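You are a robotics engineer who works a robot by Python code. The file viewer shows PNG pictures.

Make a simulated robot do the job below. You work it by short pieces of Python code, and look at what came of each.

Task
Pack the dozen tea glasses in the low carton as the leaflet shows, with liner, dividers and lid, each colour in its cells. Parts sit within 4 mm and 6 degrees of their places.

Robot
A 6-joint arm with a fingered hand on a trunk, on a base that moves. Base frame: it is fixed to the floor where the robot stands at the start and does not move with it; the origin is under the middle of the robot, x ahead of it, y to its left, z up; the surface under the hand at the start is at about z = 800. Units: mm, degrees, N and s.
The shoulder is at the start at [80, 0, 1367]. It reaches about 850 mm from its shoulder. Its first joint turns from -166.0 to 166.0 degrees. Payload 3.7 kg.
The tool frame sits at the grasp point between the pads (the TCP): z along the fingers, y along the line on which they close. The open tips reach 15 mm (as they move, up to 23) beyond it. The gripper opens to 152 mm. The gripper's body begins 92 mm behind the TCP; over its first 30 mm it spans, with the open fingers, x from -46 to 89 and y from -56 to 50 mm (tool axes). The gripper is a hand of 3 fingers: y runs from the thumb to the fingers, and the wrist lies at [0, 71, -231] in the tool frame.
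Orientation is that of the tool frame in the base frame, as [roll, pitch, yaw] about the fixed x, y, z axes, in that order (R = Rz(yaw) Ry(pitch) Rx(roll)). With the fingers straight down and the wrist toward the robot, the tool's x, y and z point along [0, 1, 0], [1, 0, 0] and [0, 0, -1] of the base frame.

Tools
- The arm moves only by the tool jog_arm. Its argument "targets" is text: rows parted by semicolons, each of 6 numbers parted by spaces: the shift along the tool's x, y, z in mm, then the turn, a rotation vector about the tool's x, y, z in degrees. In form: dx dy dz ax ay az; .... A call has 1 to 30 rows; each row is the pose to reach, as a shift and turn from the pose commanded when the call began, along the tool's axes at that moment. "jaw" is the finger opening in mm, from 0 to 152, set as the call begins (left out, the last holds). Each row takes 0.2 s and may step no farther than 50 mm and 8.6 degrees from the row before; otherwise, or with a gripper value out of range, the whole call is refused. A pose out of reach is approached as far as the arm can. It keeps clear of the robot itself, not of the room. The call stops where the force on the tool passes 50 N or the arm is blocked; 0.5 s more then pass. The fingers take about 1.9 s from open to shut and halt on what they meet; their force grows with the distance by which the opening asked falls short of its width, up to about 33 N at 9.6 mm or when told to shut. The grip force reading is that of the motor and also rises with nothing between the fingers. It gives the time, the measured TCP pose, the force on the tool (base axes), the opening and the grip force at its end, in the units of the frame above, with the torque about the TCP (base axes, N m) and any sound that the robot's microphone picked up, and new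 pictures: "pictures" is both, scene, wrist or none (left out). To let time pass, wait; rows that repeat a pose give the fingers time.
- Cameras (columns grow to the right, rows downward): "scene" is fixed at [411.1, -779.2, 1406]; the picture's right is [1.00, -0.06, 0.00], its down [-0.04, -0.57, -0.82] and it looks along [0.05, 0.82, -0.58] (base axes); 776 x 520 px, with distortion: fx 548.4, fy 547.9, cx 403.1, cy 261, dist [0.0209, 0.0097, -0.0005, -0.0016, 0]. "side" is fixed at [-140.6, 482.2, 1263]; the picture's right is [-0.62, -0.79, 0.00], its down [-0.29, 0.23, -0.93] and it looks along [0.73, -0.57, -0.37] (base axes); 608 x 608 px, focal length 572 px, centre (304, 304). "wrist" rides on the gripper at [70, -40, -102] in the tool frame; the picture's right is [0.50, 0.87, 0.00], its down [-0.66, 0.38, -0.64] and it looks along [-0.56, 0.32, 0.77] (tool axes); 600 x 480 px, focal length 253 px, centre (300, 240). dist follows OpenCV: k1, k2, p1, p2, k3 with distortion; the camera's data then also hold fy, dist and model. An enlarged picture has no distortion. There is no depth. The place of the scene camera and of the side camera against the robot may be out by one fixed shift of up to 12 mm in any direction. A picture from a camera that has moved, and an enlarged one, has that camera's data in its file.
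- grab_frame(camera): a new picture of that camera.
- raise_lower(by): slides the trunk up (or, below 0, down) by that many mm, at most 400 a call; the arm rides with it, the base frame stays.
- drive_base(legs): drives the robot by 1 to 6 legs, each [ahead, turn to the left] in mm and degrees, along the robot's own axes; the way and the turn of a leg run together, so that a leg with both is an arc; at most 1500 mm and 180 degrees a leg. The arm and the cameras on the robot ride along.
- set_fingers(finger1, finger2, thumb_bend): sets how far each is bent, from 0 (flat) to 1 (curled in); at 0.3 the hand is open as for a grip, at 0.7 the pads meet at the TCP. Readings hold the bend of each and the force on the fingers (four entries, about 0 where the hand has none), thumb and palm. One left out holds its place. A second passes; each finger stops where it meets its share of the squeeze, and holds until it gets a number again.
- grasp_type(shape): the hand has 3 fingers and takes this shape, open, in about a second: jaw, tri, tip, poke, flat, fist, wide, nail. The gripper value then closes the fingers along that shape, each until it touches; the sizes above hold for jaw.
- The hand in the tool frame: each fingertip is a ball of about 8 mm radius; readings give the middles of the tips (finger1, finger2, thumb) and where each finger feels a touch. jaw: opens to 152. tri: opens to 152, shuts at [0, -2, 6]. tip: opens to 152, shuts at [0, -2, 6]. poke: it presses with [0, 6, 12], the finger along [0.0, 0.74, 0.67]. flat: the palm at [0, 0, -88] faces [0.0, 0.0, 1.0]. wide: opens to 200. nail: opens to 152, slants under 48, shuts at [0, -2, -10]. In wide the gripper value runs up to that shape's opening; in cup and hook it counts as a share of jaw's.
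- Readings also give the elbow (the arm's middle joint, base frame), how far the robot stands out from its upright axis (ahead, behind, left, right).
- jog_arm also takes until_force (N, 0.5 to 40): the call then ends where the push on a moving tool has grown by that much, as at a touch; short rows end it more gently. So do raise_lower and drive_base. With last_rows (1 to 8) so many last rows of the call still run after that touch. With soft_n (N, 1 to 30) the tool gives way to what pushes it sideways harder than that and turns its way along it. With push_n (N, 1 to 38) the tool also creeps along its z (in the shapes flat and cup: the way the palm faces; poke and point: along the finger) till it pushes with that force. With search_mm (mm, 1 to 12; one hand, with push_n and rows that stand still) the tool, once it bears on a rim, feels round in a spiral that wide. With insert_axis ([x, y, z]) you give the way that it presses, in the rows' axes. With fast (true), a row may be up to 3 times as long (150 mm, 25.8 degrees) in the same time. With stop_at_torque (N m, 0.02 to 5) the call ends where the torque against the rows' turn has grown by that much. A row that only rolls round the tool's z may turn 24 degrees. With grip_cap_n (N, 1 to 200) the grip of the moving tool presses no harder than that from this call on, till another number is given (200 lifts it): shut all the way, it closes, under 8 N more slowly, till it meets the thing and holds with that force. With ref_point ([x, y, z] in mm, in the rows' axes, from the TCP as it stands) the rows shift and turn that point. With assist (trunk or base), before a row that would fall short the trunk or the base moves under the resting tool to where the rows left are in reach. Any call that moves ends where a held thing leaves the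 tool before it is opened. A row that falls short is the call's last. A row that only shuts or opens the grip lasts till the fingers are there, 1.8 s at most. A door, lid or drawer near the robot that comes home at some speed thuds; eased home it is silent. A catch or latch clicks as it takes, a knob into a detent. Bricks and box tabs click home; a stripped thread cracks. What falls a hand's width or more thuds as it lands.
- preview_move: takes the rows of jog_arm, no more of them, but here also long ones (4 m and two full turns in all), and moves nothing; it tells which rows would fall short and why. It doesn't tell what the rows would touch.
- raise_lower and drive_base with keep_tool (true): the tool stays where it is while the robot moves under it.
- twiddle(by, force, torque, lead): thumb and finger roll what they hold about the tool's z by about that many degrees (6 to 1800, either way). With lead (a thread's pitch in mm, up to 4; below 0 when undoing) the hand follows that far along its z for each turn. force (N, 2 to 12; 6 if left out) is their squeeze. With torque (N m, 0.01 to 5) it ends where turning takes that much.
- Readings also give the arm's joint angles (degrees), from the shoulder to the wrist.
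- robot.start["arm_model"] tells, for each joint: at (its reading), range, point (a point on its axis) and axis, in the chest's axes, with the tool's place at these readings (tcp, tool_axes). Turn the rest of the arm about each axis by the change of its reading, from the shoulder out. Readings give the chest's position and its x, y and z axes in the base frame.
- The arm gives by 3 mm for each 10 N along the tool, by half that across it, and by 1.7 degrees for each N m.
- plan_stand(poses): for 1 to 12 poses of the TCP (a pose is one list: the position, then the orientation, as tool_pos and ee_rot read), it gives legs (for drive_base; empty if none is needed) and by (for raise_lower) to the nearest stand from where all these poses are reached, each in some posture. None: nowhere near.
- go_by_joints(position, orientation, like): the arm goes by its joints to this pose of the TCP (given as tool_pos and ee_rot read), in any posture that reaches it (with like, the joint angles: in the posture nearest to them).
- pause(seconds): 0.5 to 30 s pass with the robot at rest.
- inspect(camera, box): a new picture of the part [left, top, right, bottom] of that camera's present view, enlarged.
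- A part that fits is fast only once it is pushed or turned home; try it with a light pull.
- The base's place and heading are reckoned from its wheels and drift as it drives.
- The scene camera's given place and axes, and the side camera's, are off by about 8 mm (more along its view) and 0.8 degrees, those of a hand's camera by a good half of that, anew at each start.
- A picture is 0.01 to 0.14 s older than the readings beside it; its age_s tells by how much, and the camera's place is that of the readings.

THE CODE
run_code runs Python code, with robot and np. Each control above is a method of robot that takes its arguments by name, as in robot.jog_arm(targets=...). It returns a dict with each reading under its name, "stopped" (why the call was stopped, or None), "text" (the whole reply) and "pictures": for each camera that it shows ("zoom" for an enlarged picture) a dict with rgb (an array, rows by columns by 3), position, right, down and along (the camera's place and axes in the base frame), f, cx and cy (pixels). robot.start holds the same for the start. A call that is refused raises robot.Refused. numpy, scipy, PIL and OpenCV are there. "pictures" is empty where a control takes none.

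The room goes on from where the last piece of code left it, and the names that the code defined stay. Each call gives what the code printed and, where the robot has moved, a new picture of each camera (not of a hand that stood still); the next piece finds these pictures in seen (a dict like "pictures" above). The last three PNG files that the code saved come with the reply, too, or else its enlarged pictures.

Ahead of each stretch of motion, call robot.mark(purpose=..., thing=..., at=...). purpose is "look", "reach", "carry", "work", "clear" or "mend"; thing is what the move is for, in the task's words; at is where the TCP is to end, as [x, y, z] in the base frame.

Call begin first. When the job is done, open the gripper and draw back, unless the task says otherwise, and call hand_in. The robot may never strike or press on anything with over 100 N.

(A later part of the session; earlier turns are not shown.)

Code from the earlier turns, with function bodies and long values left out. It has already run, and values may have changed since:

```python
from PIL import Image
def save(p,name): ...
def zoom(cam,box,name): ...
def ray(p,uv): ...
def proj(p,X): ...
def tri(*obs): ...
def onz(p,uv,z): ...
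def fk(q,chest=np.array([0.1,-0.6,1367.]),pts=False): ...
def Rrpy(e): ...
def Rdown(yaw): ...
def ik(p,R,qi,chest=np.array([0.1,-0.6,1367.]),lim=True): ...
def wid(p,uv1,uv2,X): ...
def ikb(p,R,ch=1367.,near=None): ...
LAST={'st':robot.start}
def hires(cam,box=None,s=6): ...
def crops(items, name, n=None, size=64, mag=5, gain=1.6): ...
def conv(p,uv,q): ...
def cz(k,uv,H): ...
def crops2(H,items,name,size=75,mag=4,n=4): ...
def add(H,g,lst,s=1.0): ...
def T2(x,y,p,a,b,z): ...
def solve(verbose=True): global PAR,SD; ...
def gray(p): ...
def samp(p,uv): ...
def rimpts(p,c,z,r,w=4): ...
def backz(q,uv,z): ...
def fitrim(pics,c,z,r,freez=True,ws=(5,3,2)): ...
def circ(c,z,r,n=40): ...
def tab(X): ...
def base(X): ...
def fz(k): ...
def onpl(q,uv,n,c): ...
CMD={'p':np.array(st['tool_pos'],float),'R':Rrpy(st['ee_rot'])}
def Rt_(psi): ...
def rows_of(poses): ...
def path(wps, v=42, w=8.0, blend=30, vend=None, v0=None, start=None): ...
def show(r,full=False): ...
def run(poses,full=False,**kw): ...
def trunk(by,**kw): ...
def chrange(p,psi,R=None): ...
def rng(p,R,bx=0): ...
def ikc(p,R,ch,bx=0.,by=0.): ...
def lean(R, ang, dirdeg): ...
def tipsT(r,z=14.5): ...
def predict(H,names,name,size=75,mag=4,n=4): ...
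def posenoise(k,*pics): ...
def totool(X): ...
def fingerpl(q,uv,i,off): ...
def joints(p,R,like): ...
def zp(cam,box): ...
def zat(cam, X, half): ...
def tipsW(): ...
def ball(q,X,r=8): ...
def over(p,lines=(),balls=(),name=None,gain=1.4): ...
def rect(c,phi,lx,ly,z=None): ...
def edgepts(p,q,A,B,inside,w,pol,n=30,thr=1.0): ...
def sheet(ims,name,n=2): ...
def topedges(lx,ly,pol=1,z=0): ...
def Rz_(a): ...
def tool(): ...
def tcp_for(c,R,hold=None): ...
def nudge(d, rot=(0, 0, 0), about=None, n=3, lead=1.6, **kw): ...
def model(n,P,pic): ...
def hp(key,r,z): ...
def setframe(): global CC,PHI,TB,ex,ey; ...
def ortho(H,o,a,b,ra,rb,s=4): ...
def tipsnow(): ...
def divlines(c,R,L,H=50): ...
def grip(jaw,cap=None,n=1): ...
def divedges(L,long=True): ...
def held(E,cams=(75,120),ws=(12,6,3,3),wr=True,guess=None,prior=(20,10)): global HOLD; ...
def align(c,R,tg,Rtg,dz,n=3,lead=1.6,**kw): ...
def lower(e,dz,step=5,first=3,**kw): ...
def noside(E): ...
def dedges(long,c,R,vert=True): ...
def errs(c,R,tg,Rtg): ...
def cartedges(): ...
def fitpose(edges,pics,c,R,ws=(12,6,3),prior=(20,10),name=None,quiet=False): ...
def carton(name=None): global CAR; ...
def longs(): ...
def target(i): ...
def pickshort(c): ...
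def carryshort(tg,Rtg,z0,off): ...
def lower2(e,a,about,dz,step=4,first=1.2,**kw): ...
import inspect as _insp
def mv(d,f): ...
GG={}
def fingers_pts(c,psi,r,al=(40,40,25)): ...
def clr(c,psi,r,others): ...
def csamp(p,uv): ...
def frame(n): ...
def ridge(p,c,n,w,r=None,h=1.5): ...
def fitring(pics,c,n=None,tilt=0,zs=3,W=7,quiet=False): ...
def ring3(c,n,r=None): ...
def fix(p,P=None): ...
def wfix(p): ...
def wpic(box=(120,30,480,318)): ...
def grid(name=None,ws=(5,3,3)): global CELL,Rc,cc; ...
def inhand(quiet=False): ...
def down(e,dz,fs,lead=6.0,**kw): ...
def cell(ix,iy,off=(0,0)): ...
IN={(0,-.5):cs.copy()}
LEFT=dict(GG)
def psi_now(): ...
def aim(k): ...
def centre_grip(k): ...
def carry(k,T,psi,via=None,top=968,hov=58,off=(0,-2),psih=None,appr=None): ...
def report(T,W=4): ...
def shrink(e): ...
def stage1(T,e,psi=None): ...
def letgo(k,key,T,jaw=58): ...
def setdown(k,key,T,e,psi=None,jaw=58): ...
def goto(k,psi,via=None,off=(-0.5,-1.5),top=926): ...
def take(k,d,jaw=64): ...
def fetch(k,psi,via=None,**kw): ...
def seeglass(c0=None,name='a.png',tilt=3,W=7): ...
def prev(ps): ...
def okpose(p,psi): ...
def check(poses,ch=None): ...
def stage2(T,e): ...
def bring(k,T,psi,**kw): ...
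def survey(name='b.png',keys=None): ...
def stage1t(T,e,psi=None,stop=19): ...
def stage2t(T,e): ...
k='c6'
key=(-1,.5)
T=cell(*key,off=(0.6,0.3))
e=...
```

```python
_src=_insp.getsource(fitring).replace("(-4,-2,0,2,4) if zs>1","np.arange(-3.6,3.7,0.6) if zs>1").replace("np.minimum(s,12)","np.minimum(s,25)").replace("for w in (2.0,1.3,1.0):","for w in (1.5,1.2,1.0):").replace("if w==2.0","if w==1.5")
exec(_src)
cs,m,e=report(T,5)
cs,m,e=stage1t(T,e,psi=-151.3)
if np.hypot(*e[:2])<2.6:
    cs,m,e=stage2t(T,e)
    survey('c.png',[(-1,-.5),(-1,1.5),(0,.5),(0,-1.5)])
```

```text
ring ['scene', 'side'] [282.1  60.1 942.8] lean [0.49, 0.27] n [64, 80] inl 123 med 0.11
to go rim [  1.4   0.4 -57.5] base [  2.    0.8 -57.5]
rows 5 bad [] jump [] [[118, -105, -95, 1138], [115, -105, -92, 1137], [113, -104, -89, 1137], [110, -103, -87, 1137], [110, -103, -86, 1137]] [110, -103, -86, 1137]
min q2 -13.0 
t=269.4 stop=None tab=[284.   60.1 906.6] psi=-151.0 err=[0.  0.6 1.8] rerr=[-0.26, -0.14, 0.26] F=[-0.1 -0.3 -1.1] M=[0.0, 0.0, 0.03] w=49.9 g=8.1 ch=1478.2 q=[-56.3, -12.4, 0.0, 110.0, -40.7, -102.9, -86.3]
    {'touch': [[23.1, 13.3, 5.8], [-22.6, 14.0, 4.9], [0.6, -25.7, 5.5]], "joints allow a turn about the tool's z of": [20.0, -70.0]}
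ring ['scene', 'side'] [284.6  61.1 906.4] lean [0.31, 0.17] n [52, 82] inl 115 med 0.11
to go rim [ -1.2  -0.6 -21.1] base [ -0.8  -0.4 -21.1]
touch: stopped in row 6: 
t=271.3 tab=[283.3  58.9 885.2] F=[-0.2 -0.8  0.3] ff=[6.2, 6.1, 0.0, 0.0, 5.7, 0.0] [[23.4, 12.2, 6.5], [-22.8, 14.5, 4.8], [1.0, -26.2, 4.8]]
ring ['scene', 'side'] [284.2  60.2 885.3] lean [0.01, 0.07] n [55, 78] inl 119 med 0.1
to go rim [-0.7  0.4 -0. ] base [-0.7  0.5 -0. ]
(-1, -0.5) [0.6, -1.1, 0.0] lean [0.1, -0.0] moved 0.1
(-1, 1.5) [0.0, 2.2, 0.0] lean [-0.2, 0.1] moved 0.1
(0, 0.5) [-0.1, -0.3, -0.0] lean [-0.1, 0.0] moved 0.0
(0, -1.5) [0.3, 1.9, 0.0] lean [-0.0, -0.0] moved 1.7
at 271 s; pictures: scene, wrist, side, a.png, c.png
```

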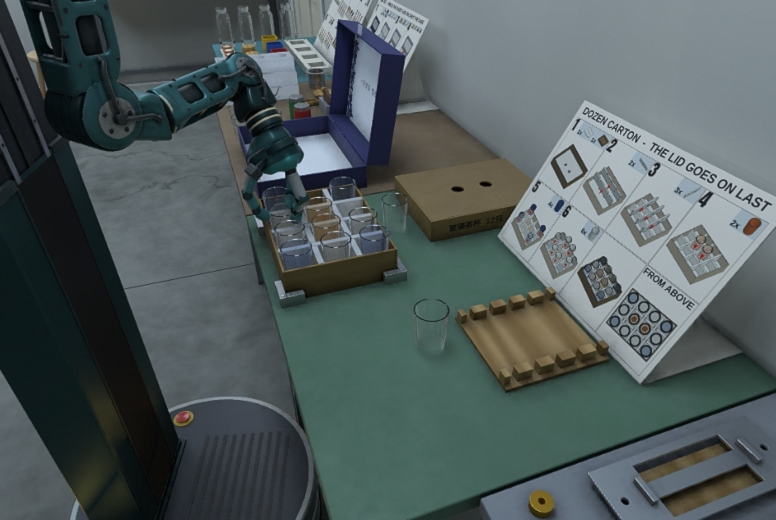

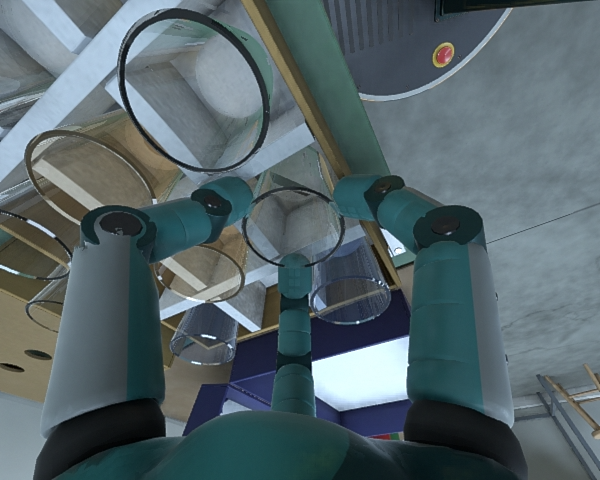

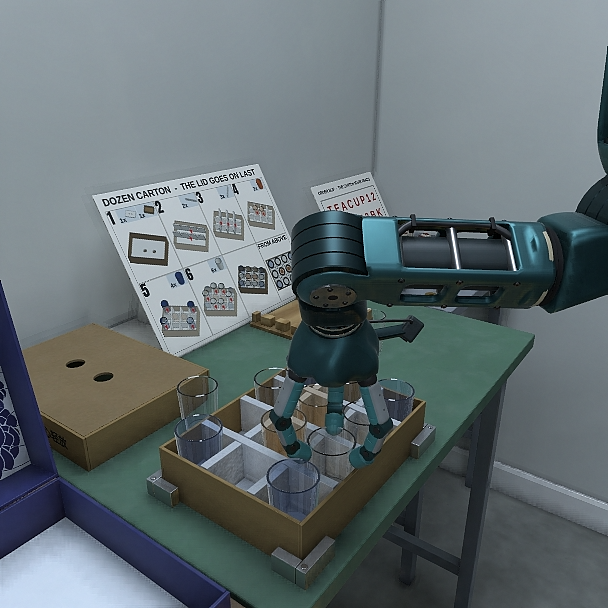

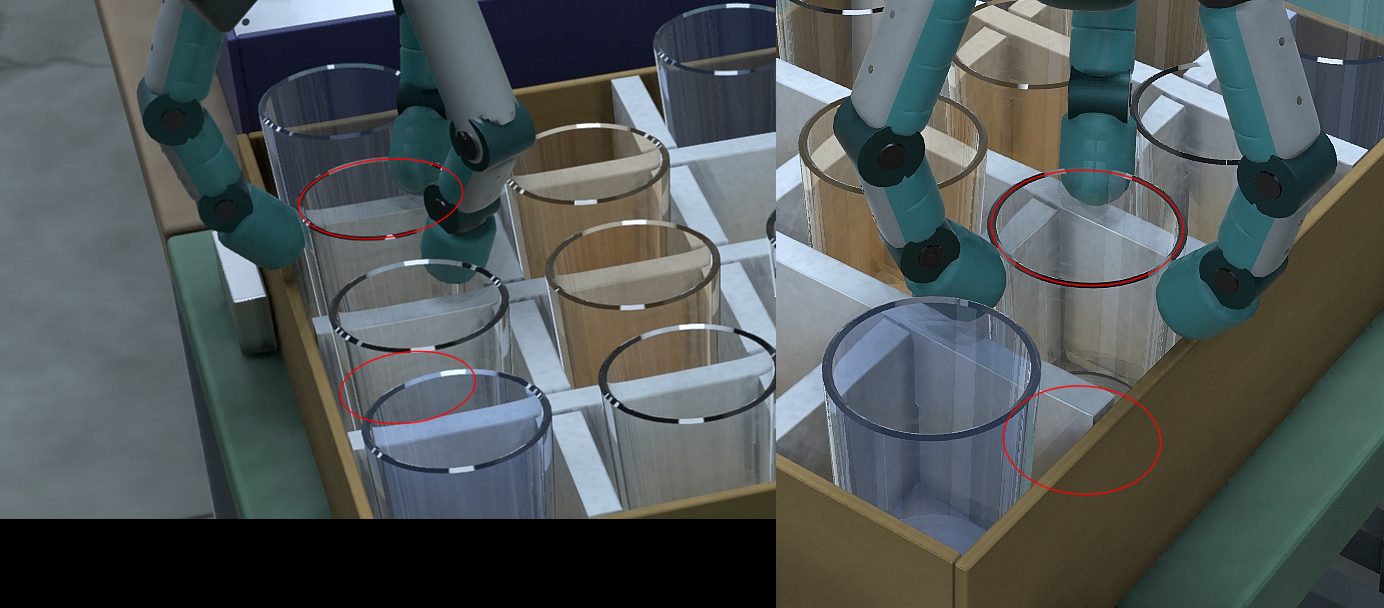

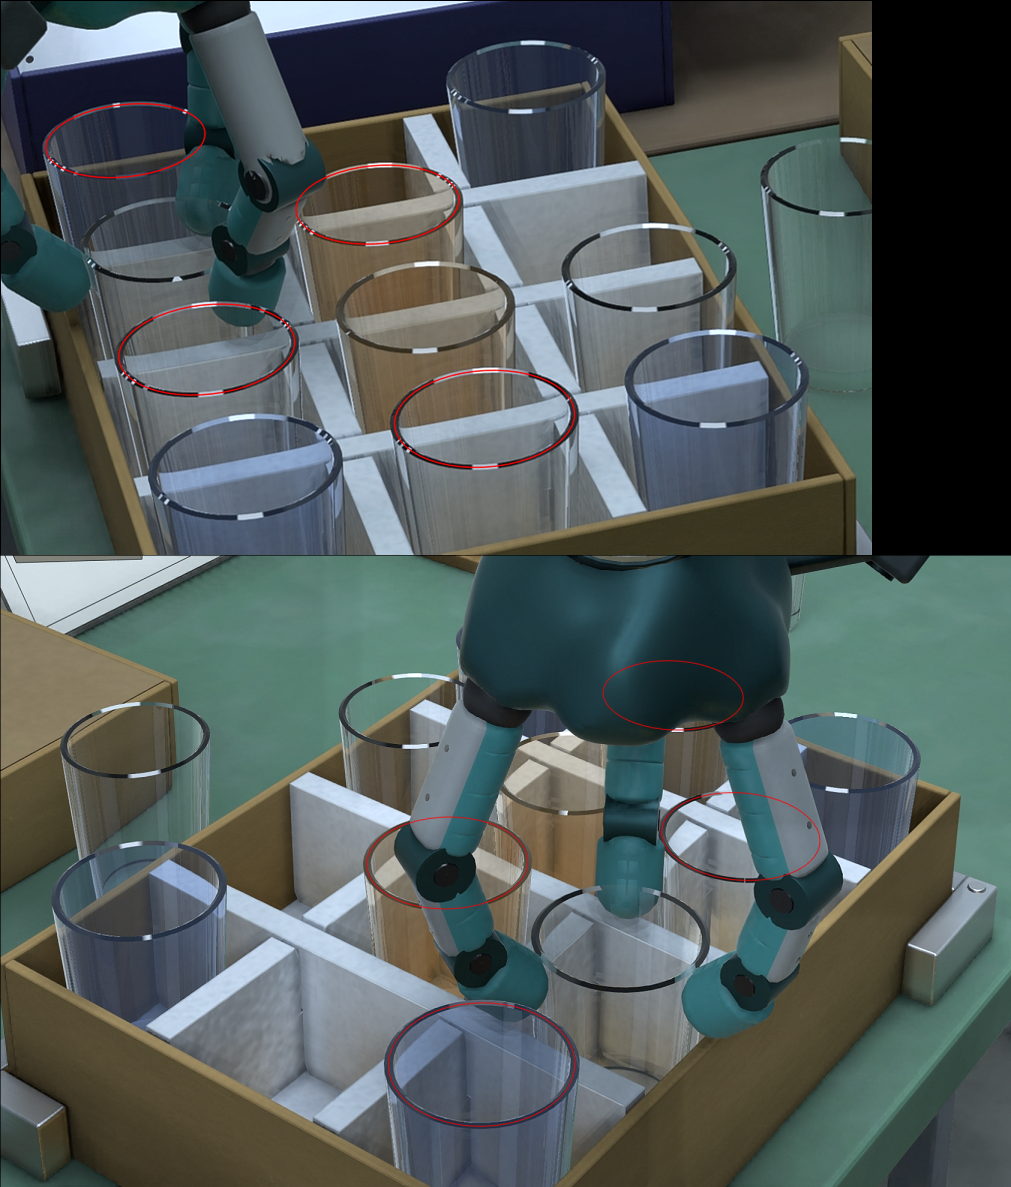

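```python
IN[(0,-1.5)]=cell(0,-1.5,(0.3,1.9))
letgo(k,key,T,58)
print(LAST['st'].get('touch'))
k='c4';key=(0,1.5);T=cell(*key,off=(-0.3,-0.4));e=None
print([(psi,clr(T,psi,33,IN.values())) for psi in(-124,-122,-120,-118,-116)])
if fetch(k,-152,via=(360,-115)): e=bring(k,T,-120.7,off=(-0.5,-1.5),top=970)
survey('c.png',[(-1,-.5),(-1,.5),(-1,1.5)])
```

```text
t=272.4 stop=None tab=[283.2  58.9 885.3] psi=-150.9 err=[-0.3 -0.4  0.1] rerr=[-0.26, -0.14, 0.36] F=[-0.5  0.9  0.3] M=[0.02, 0.02, -0.02] w=57.6 g=0.1 ch=1478.2 q=[-56.3, -12.5, 0.0, 105.4, -40.1, -99.4, -83.4]
    {'mean force': [0.11, 0.05, -0.08], "joints allow a turn about the tool's z of": [20.0, -70.0]}
    bend [0.55, 0.55, 0.55] ff [0.0, 0.0, 0.0, 0.0, 0.0, 0.1] tips [[32.0, 17.7, 5.7], [-30.2, 18.4, 5.6], [-0.1, -36.1, 6.6]]
ring ['scene', 'side'] [283.9  60.1 885.3] lean [-0.08, 0.04] n [70, 89] inl 135 med 0.1
placed (-1, 0.5) [ 1.1 -0.1 -0. ]
None
[(-124, np.float64(0.4)), (-122, np.float64(1.6)), (-120, np.float64(2.8)), (-118, np.float64(1.7)), (-116, np.float64(0.6))]
rows 13 bad [] jump [] [[107, -100, -84, 1137], [113, -101, -93, 1138], [114, -88, -110, 1138], [109, -78, -127, 1135], [98, -69, -138, 1139], [83, -62, -145, 1153], [75, -57, -144, 1158]] [75, -57, -144, 1158]
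min q2 -13.7 
t=275.5 stop=None tab=[ 438.2 -290.9  895.5] psi=-151.9 err=[ 1.   0.7 -0.8] rerr=[0.05, -0.31, 0.06] F=[0.1 0.2 0.2] M=[0.0, -0.02, 0.0] w=58.9 g=0.0 ch=1478.2 q=[16.1, 15.4, 0.0, 75.5, -22.1, -56.7, -143.7]
    {"joints allow a turn about the tool's z of": [100.0, -20.0]}
ring ['wrist'] [ 437.3 -291.1  870. ] lean [0.0, 0.0] n [90] inl 79 med 0.11
to go [  0.3  -2.1 -26. ]
t=276.5 stop=None tab=[ 436.9 -291.4  872.2] psi=-151.9 err=[-0.4  1.3  1.5] rerr=[0.05, -0.31, 0.06] F=[-0.  -0.4  0. ] M=[0.01, -0.0, 0.0] w=65.6 g=0.1 ch=1478.2 q=[16.4, 16.2, 0.0, 68.7, -23.7, -51.2, -141.1]
    {"joints allow a turn about the tool's z of": [80.0, -20.0]}
before grip [-0.56, -0.81, 1.04]
t=277.5 stop=None tab=[ 436.9 -291.2  871.8] psi=-151.9 err=[-0.5  1.4  1.1] rerr=[0.05, -0.31, 0.06] F=[-0.2  0.7 -0.4] M=[0.0, 0.01, 0.04] w=52.1 g=7.9 ch=1478.1 q=[16.4, 16.1, 0.0, 68.8, -23.7, -51.1, -141.1]
    {'mean force': [-0.09, 0.37, -0.12], 'touch': [[22.3, 11.9, 5.2], [-22.2, 13.5, 5.2], [1.2, -27.0, 5.2]], "joints allow a turn about the tool's z of": [80.0, -20.0]}
    bend [0.58, 0.58, 0.56] ff [6.2, 5.6, 0.0, 0.2, 4.9, 0.0] tips [[27.3, 15.9, 4.7], [-28.2, 16.3, 4.3], [0.0, -33.0, 4.8]]
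in hand [-0.91, -0.03, 0.74] tilt tool [-0.98, -0.55] world [0.81, -0.08]
clearance 11.8
rows 16 bad [] jump [] [[72, -54, -142, 1159], [88, -69, -149, 1158], [101, -75, -149, 1145], [111, -79, -145, 1137], [116, -83, -138, 1135], [118, -88, -129, 1135], [116, -93, -121, 1135], [110, -93, -116, 1136]] [108, -91, -114, 1136]
min q2 -5.9 
t=281.2 stop=None tab=[350.7 127.5 943.5] psi=-120.6 err=[0.4 1.8 0.2] rerr=[0.17, -0.1, 0.06] F=[ 0.2 -0.1 -1. ] M=[-0.01, 0.0, -0.04] w=51.1 g=8.3 ch=1478.2 q=[-57.2, -2.4, 0.0, 108.3, -37.5, -90.8, -113.9]
    {'touch': [[22.1, 13.8, 4.5], [-22.9, 14.4, 5.4], [0.6, -26.7, 5.7]], "joints allow a turn about the tool's z of": [40.0, -50.0]}
ring ['scene', 'side'] [351.5 128.7 943. ] lean [0.21, -0.44] n [77, 84] inl 141 med 0.1
to go rim [ -0.7  -1.5 -57.7] base [ -0.4  -2.  -57.7]
(-1, -0.5) [0.6, -1.1, -0.0] lean [-0.1, -0.0] moved 0.1
(-1, 0.5) [1.1, -0.1, -0.0] lean [-0.1, 0.0] moved 0.1
(-1, 1.5) [0.0, 2.2, 0.0] lean [-0.1, 0.1] moved 0.0
at 281 s; pictures: scene, wrist, side, b.png, a.png, c.png
```

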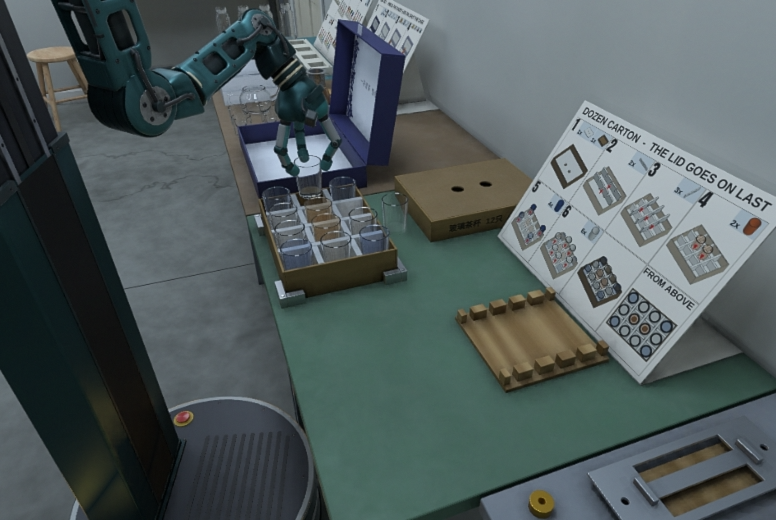

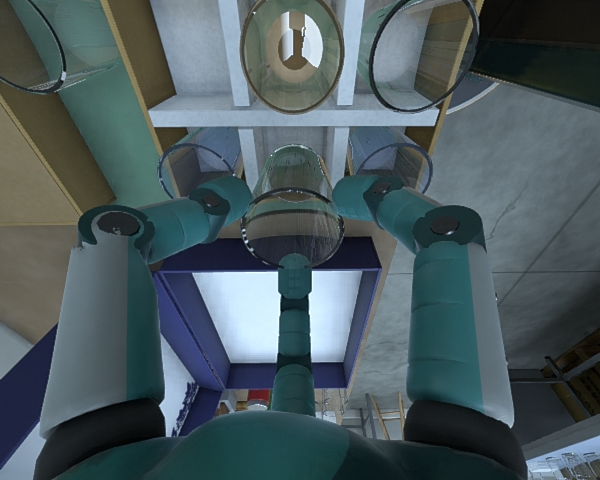

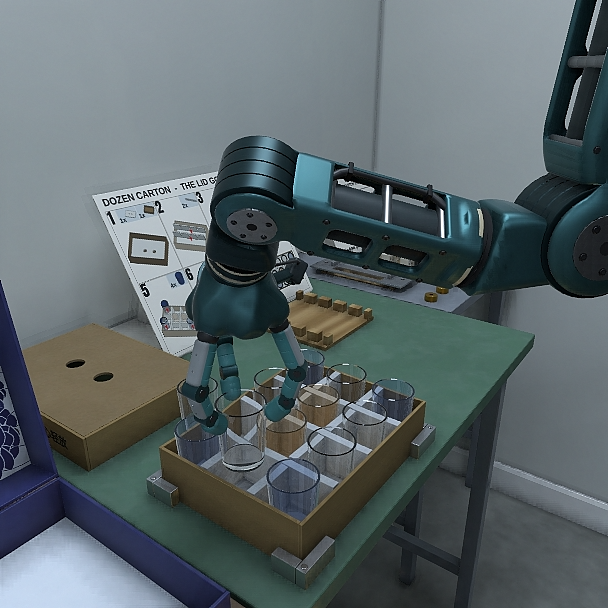

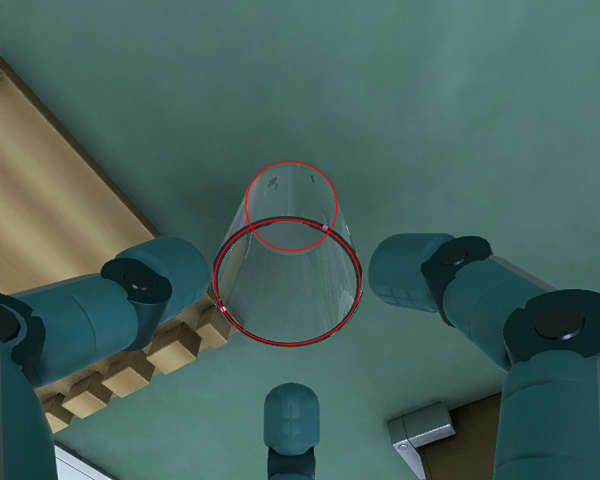

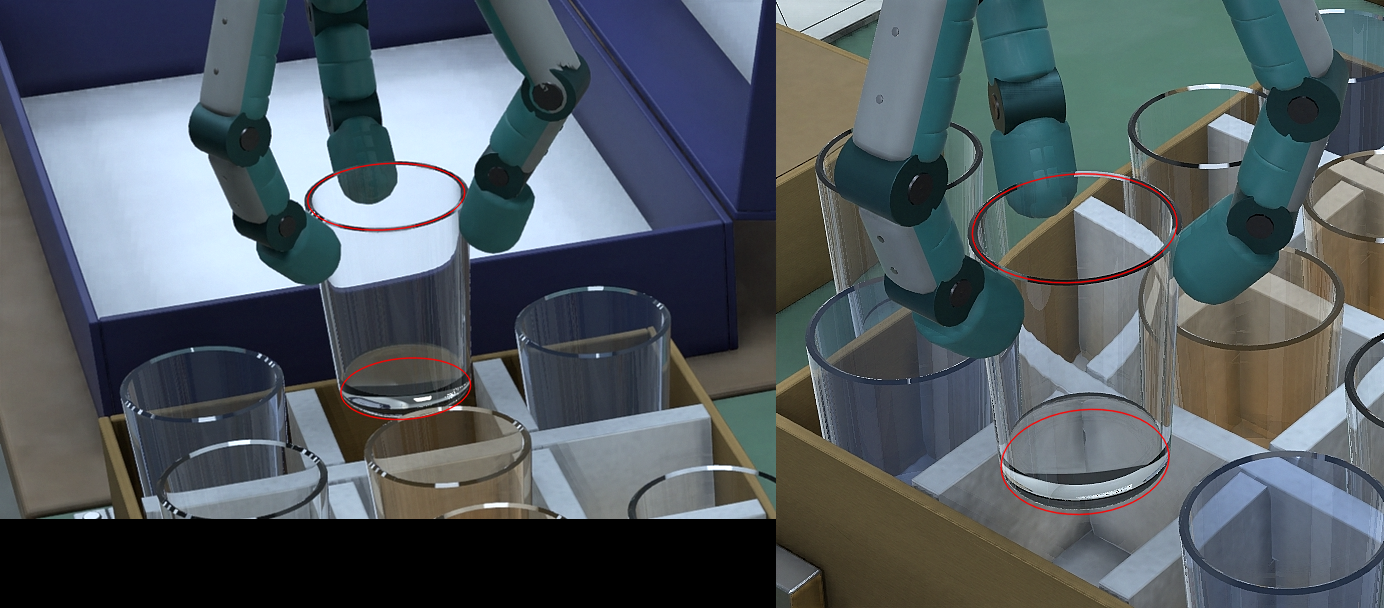

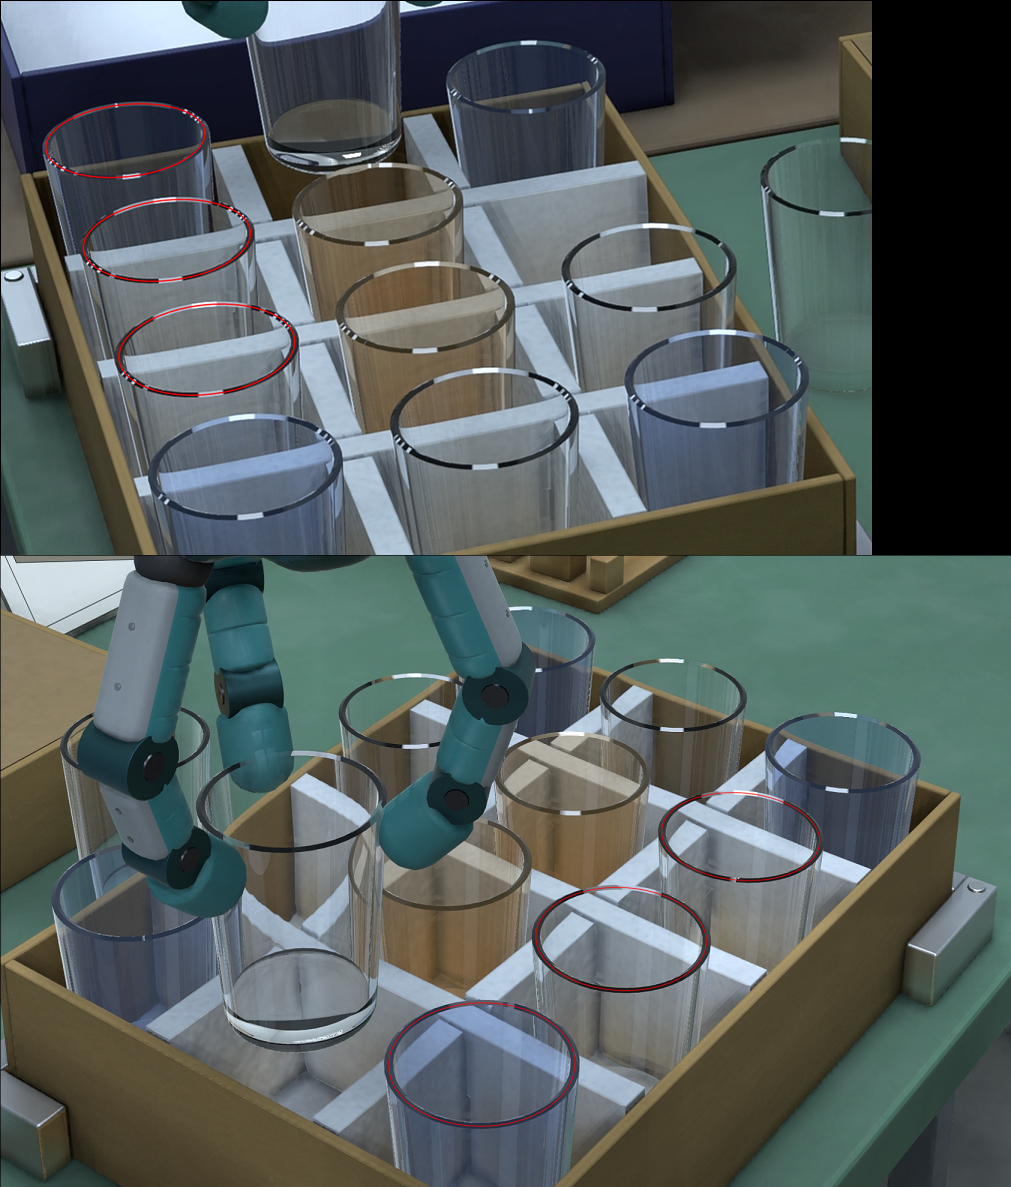

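```python
cs,m,e=stage1t(T,e)
ok=np.hypot(*e[:2])<2.6
if ok:
    cs,m,e=stage2t(T,e);ok=np.hypot(*e[:2])<2.2 and abs(e[2])<1.2
if ok:
    letgo(k,key,T,58);print(LAST['st'].get('touch'))
    k='c1';key=(1,.5);T=cell(*key,off=(-0.6,0.3));e=None
    print([(psi,clr(T,psi,33,IN.values())) for psi in(-94,-92,-90,-88,-86)],rng(tab(T)+[0,0,58],Rt_(-92)),rng(tab(T)+[0,0,19],Rt_(-90)))
    if fetch(k,-100): e=bring(k,T,-94,off=(0,-1),top=962,psih=-97)
survey('c.png',[(-1,1.5),(0,1.5),(1,1.5)])
```

```text
t=282.7 stop=None tab=[350.6 127.8 905.8] psi=-120.6 err=[0.5 3.1 1.2] rerr=[0.17, -0.1, 0.06] F=[-0.5  0.6 -2.2] M=[-0.01, 0.03, -0.01] w=50.8 g=8.3 ch=1478.2 q=[-57.1, -3.0, 0.0, 100.8, -37.7, -84.2, -109.0]
    {'touch': [[21.8, 12.6, 5.1], [-22.5, 13.7, 4.6], [1.6, -27.2, 4.8]], "joints allow a turn about the tool's z of": [50.0, -50.0]}
ring ['scene', 'side'] [351.3 128.3 905.4] lean [0.31, 0.43] n [63, 85] inl 114 med 0.11
to go rim [ -0.5  -1.1 -20.1] base [ -0.1  -0.5 -20.1]
touch: stopped in row 6: 
t=284.6 tab=[350.  124.1 885.6] F=[0.2 0.7 0.1] ff=[5.3, 4.5, 0.0, 0.0, 5.5, 0.1] [[21.9, 13.8, 5.0], [-23.6, 13.4, 4.7], [1.9, -26.8, 5.1]]
ring ['scene', 'side'] [351.3 126.6 885.4] lean [0.03, -0.06] n [51, 83] inl 105 med 0.1
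to go rim [-0.5  0.6 -0.1] base [-0.5  0.5 -0.1]
t=285.9 stop=None tab=[349.9 124.1 885.5] psi=-120.6 err=[-0.2 -0.2 -0.1] rerr=[0.26, -0.15, 0.06] F=[1.2 0.2 0.3] M=[-0.04, 0.01, 0.03] w=58.5 g=0.1 ch=1478.2 q=[-56.8, -3.1, 0.0, 96.3, -38.0, -80.5, -106.4]
    {'mean force': [-0.02, -0.12, 0.09], "joints allow a turn about the tool's z of": [60.0, -50.0]}
    bend [0.55, 0.55, 0.54] ff [0.0, 0.1, 0.1, 0.0, 0.0, 0.1] tips [[31.9, 18.9, 5.6], [-31.7, 18.5, 6.2], [-0.7, -37.5, 5.6]]
ring ['scene', 'side'] [351.3 126.7 885.3] lean [-0.1, 0.01] n [57, 89] inl 124 med 0.1
placed (0, 1.5) [ 0.1 -0.9  0. ]
None
[(-94, np.float64(-0.3)), (-92, np.float64(0.9)), (-90, np.float64(2.2)), (-88, np.float64(1.3)), (-86, np.float64(0.1))] (1284, 1479, -160) (1269, 1479, -160)
rows 9 bad [] jump [] [[98, -82, -107, 1135], [101, -85, -109, 1135], [102, -83, -115, 1136], [101, -78, -125, 1137], [98, -71, -136, 1140], [92, -66, -144, 1144], [87, -61, -151, 1148], [83, -58, -153, 1151], [81, -56, -152, 1151]] [81, -56, -152, 1151]
min q2 -3.1 
t=288.1 stop=None tab=[505.4  47.8 893.6] psi=-99.6 err=[ 2.8  0.2 -2.7] rerr=[-0.18, 0.13, 0.36] F=[ 0.2 -1.3  0.3] M=[-0.02, -0.02, 0.0] w=59.3 g=0.0 ch=1478.2 q=[-29.0, 11.9, 0.0, 79.8, -17.4, -55.4, -152.4]
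    {"joints allow a turn about the tool's z of": [130.0, -10.0]}
ring ['wrist'] [501.5  49.2 870.5] lean [0.0, 0.0] n [85] inl 58 med 0.19
to go [ -1.8   1.2 -23.7]
t=289.2 stop=None tab=[501.6  49.2 872.6] psi=-99.6 err=[-0.1  1.  -0.4] rerr=[-0.18, 0.13, 0.36] F=[0.7 0.6 0.6] M=[0.02, -0.02, -0.02] w=65.1 g=0.1 ch=1478.2 q=[-29.3, 12.1, 0.0, 75.0, -18.8, -51.0, -150.1]
    {"joints allow a turn about the tool's z of": [110.0, -10.0]}
before grip [0.15, -0.81, 2.66]
t=290.1 stop=None tab=[501.5  49.1 872.2] psi=-99.6 err=[-0.1  0.9 -0.8] rerr=[-0.18, 0.13, 0.36] F=[-0.3  0.1  0.1] M=[-0.03, -0.0, -0.03] w=51.3 g=8.4 ch=1478.1 q=[-29.3, 12.1, 0.0, 75.0, -18.8, -50.9, -150.1]
    {'mean force': [0.17, 0.2, 0.04], 'touch': [[23.3, 12.7, 4.9], [-22.4, 11.7, 5.0], [-0.1, -27.4, 4.9]], "joints allow a turn about the tool's z of": [110.0, -10.0]}
    bend [0.58, 0.58, 0.56] ff [6.2, 5.4, 0.0, 0.1, 5.5, 0.0] tips [[28.1, 16.4, 4.9], [-28.4, 16.3, 5.3], [0.1, -33.2, 5.2]]
in hand [-0.02, -0.72, 1.84] tilt tool [0.56, 0.13] world [-0.09, -0.35]
clearance 18.1
rows 7 bad [] jump [] [[79, -54, -151, 1151], [86, -60, -153, 1150], [94, -68, -156, 1150], [103, -72, -156, 1142], [109, -73, -156, 1137], [110, -71, -156, 1136], [108, -69, -158, 1136]] [108, -69, -158, 1136]
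min q2 -2.0 
t=292.0 stop=None tab=[417.4  58.9 942. ] psi=-93.8 err=[-0.4  0.2 -1.3] rerr=[0.31, 0.18, 0.16] F=[-0.2 -0.  -0.2] M=[-0.01, 0.03, 0.0] w=51.5 g=7.5 ch=1478.2 q=[-33.6, -2.0, 0.0, 107.9, -14.3, -68.5, -157.9]
    {'touch': [[22.9, 12.1, 5.5], [-22.5, 11.3, 4.5], [0.2, -26.7, 4.1]], "joints allow a turn about the tool's z of": [80.0, -10.0]}
ring ['scene', 'side'] [419.7  60.2 942.1] lean [0.75, -0.48] n [46, 39] inl 65 med 0.19
to go rim [ -1.9  -0.5 -56.8] base [ -1.   -1.1 -56.8]
(-1, 1.5) [0.0, 2.2, 0.0] lean [-0.1, 0.1] moved 0.0
(0, 1.5) [0.2, -0.9, 0.0] lean [-0.1, 0.0] moved 0.0
(1, 1.5) [-1.0, 1.3, 0.2] lean [-0.2, 0.1] moved 0.0
at 292 s; pictures: scene, wrist, side, b.png, a.png, c.png
```

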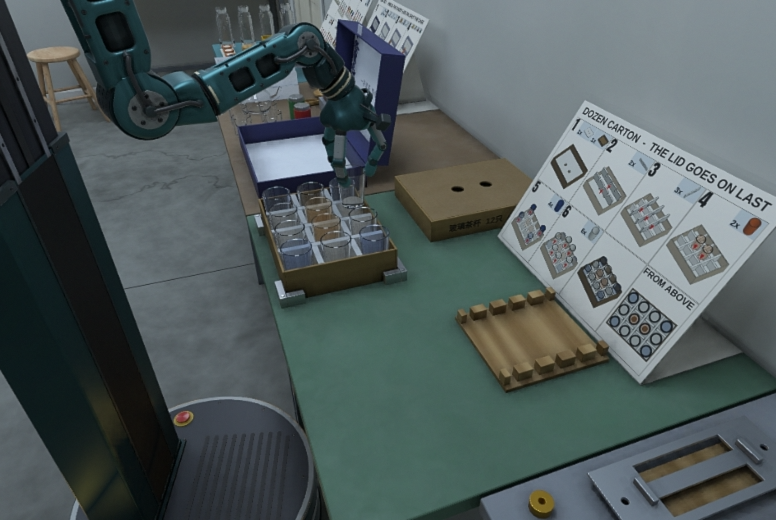

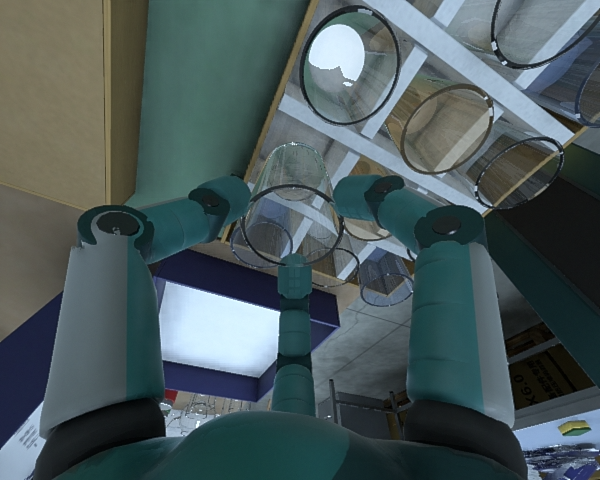

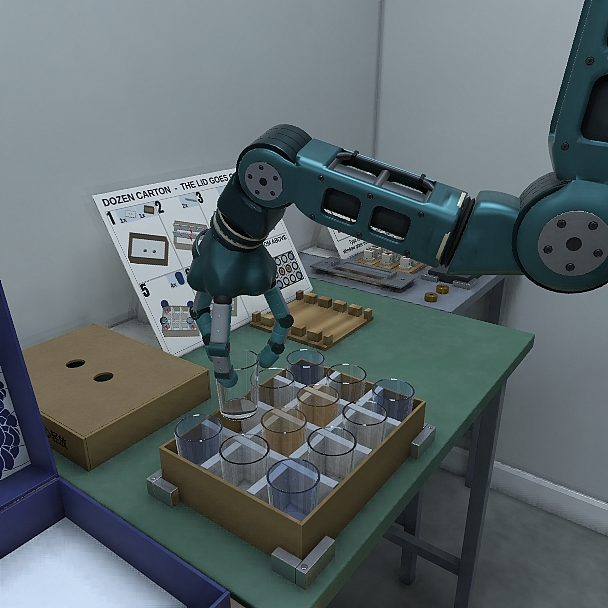

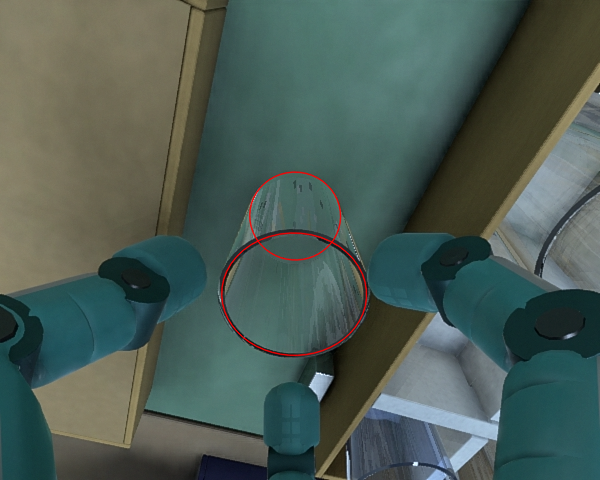

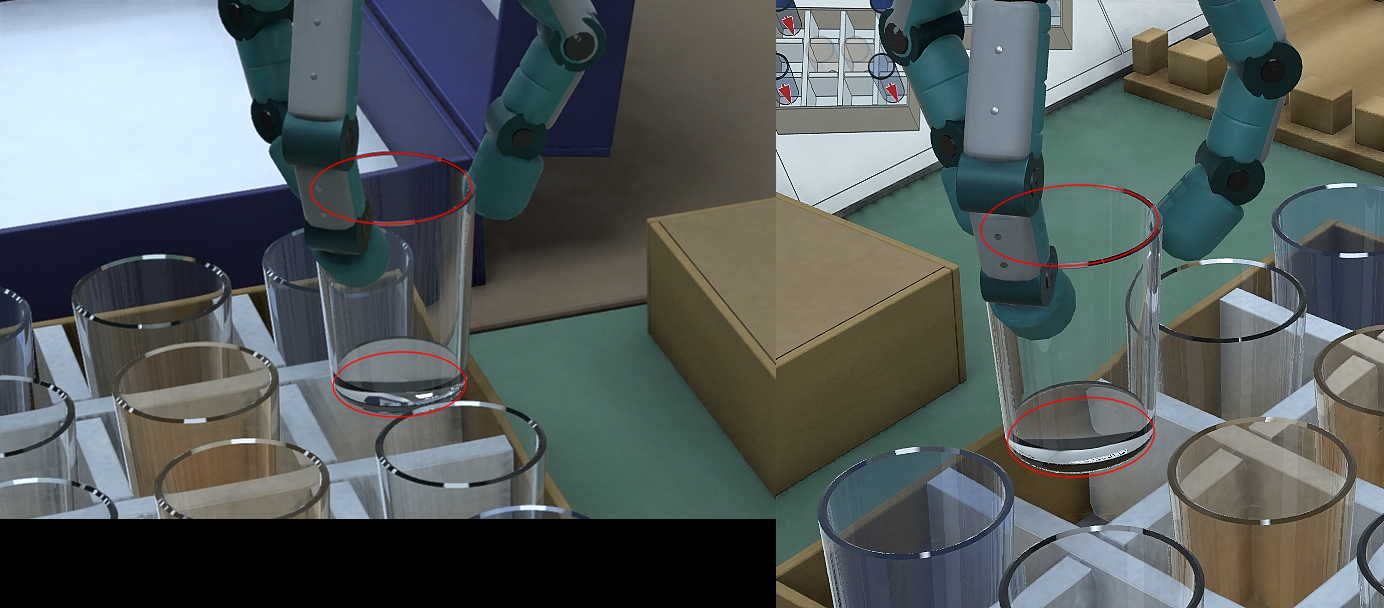

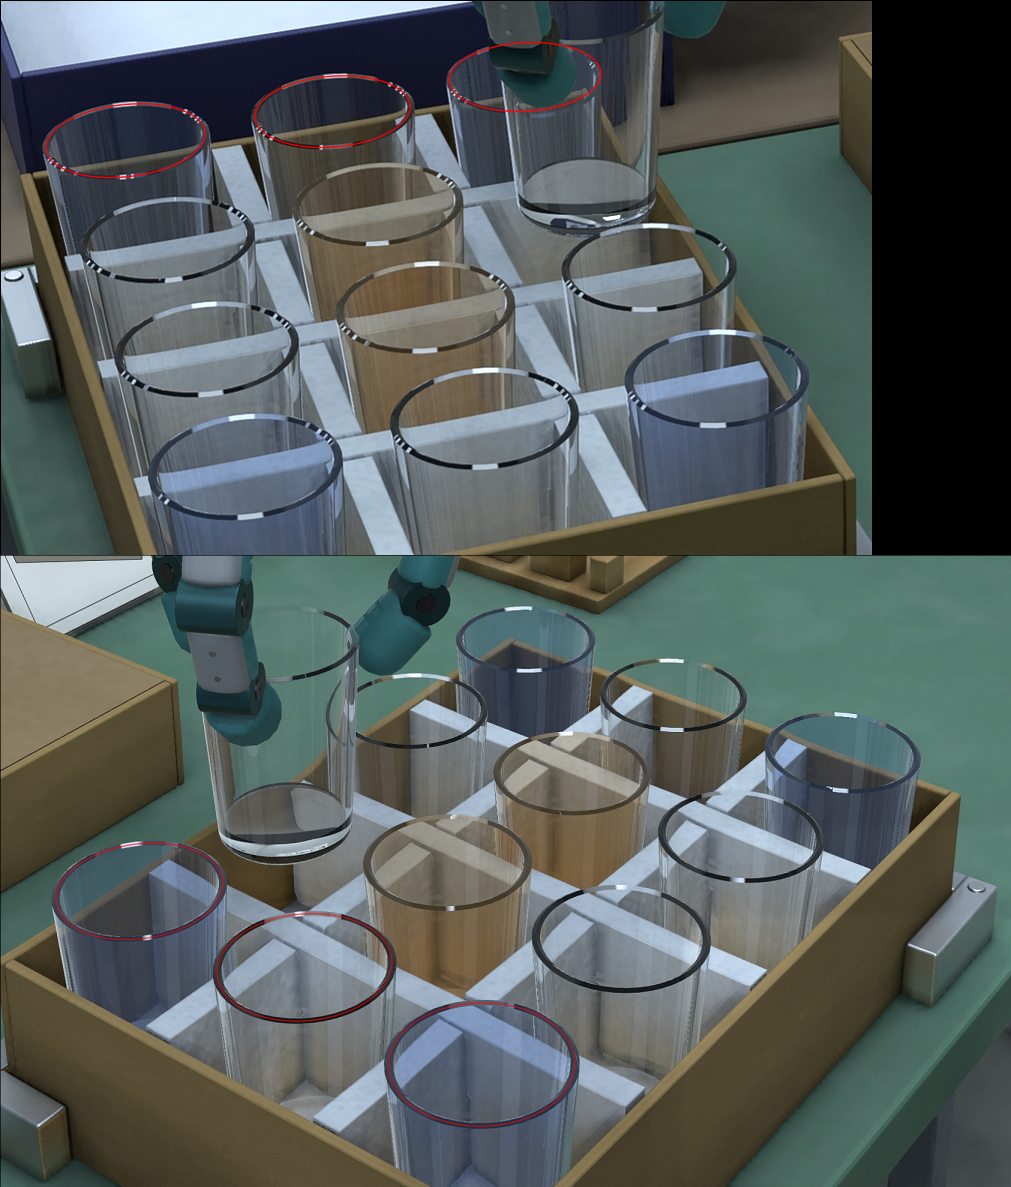

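```python
cs,m,e=stage1t(T,np.array([-1.5,-0.7,-56.8]),psi=-89.9)
ok=np.hypot(*e[:2])<2.6
if ok:
    cs,m,e=stage2t(T,e);ok=np.hypot(*e[:2])<2.2 and abs(e[2])<1.2
if ok:
    letgo(k,key,T,58);print(LAST['st'].get('touch'))
survey('c.png')
```

```text
rows 5 bad [] jump [] [[107, -68, -158, 1136], [106, -65, -159, 1136], [103, -63, -160, 1135], [101, -60, -161, 1135], [101, -60, -161, 1135]] [101, -60, -161, 1135]
min q2 -2.9 
t=293.5 stop=None tab=[417.5  59.5 905.7] psi=-89.8 err=[0.4 1.2 0.2] rerr=[-0.0, 0.0, 0.06] F=[ 0.1 -1.  -1.2] M=[0.0, -0.03, 0.02] w=51.6 g=8.2 ch=1478.2 q=[-32.8, -2.9, 0.0, 100.7, -12.2, -59.6, -160.9]
    {'touch': [[23.4, 13.5, 5.5], [-22.5, 12.1, 4.6], [0.2, -27.1, 4.4]], "joints allow a turn about the tool's z of": [100.0, 0.0]}
ring ['scene', 'side'] [419.2  60.  904.9] lean [0.31, 0.0] n [48, 48] inl 75 med 0.17
to go rim [ -1.3  -0.3 -19.6] base [ -1.   -0.3 -19.6]
touch: stopped in row 6: 
t=295.4 tab=[417.   60.4 885.7] F=[-0.7 -0.4  0.1] ff=[6.0, 4.5, 0.1, 0.1, 6.1, 0.0] [[23.1, 12.2, 5.8], [-22.2, 12.8, 5.7], [-0.2, -27.1, 5.1]]
ring ['scene', 'side'] [419.5  60.1 885.4] lean [0.39, 0.07] n [48, 56] inl 86 med 0.13
to go rim [-1.7 -0.5 -0.1] base [-1.2 -0.4 -0.1]
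t=296.5 stop=None tab=[417.1  60.5 885.3] psi=-89.8 err=[ 0.5  2.4 -0.4] rerr=[0.1, 0.0, 0.06] F=[-0.2 -0.9  0.1] M=[-0.04, 0.01, 0.0] w=57.3 g=0.0 ch=1478.2 q=[-32.8, -2.7, 0.0, 96.1, -12.9, -55.3, -159.7]
    {'mean force': [0.14, -0.37, 0.62], "joints allow a turn about the tool's z of": [110.0, 0.0]}
    bend [0.56, 0.56, 0.55] ff [0.0, 0.1, 0.0, 0.0, 0.0, 0.0] tips [[31.3, 17.6, 5.9], [-30.3, 17.8, 5.4], [0.4, -36.0, 5.8]]
ring ['scene', 'side'] [419.   60.1 885.3] lean [-0.07, 0.01] n [53, 58] inl 93 med 0.14
placed (1, 0.5) [0.6 0.8 0. ]
None
(0, -0.5) [-0.9, 0.3, 0.0] lean [-0.1, 0.0] moved 0.1
(0, 0.5) [-0.0, -0.3, -0.0] lean [-0.1, 0.0] moved 0.1
(1, 1.5) [-1.9, 2.0, 1.0] lean [-0.0, 0.1] moved 1.4
(1, -1.5) [1.3, -0.6, 0.1] lean [-0.1, 0.0] moved 0.0
(-1, 1.5) [0.0, 2.2, 0.0] lean [-0.1, 0.1] moved 0.1
(-1, -1.5) [-0.9, 0.6, -0.0] lean [-0.1, -0.0] moved 0.1
(1, -0.5) [1.4, -0.1, 0.0] lean [-0.1, 0.1] moved 0.1
(-1, -0.5) [0.7, -1.1, -0.0] lean [-0.1, -0.1] moved 0.1
(0, -1.5) [0.2, 1.9, 0.0] lean [-0.1, -0.0] moved 0.1
(-1, 0.5) [1.1, -0.1, -0.0] lean [-0.1, 0.0] moved 0.1
(0, 1.5) [0.2, -0.9, 0.0] lean [-0.1, 0.0] moved 0.0
(1, 0.5) [0.6, 0.8, 0.0] lean [-0.0, 0.0] moved 0.0
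at 296 s; pictures: scene, wrist, side, a.png, c.png
```

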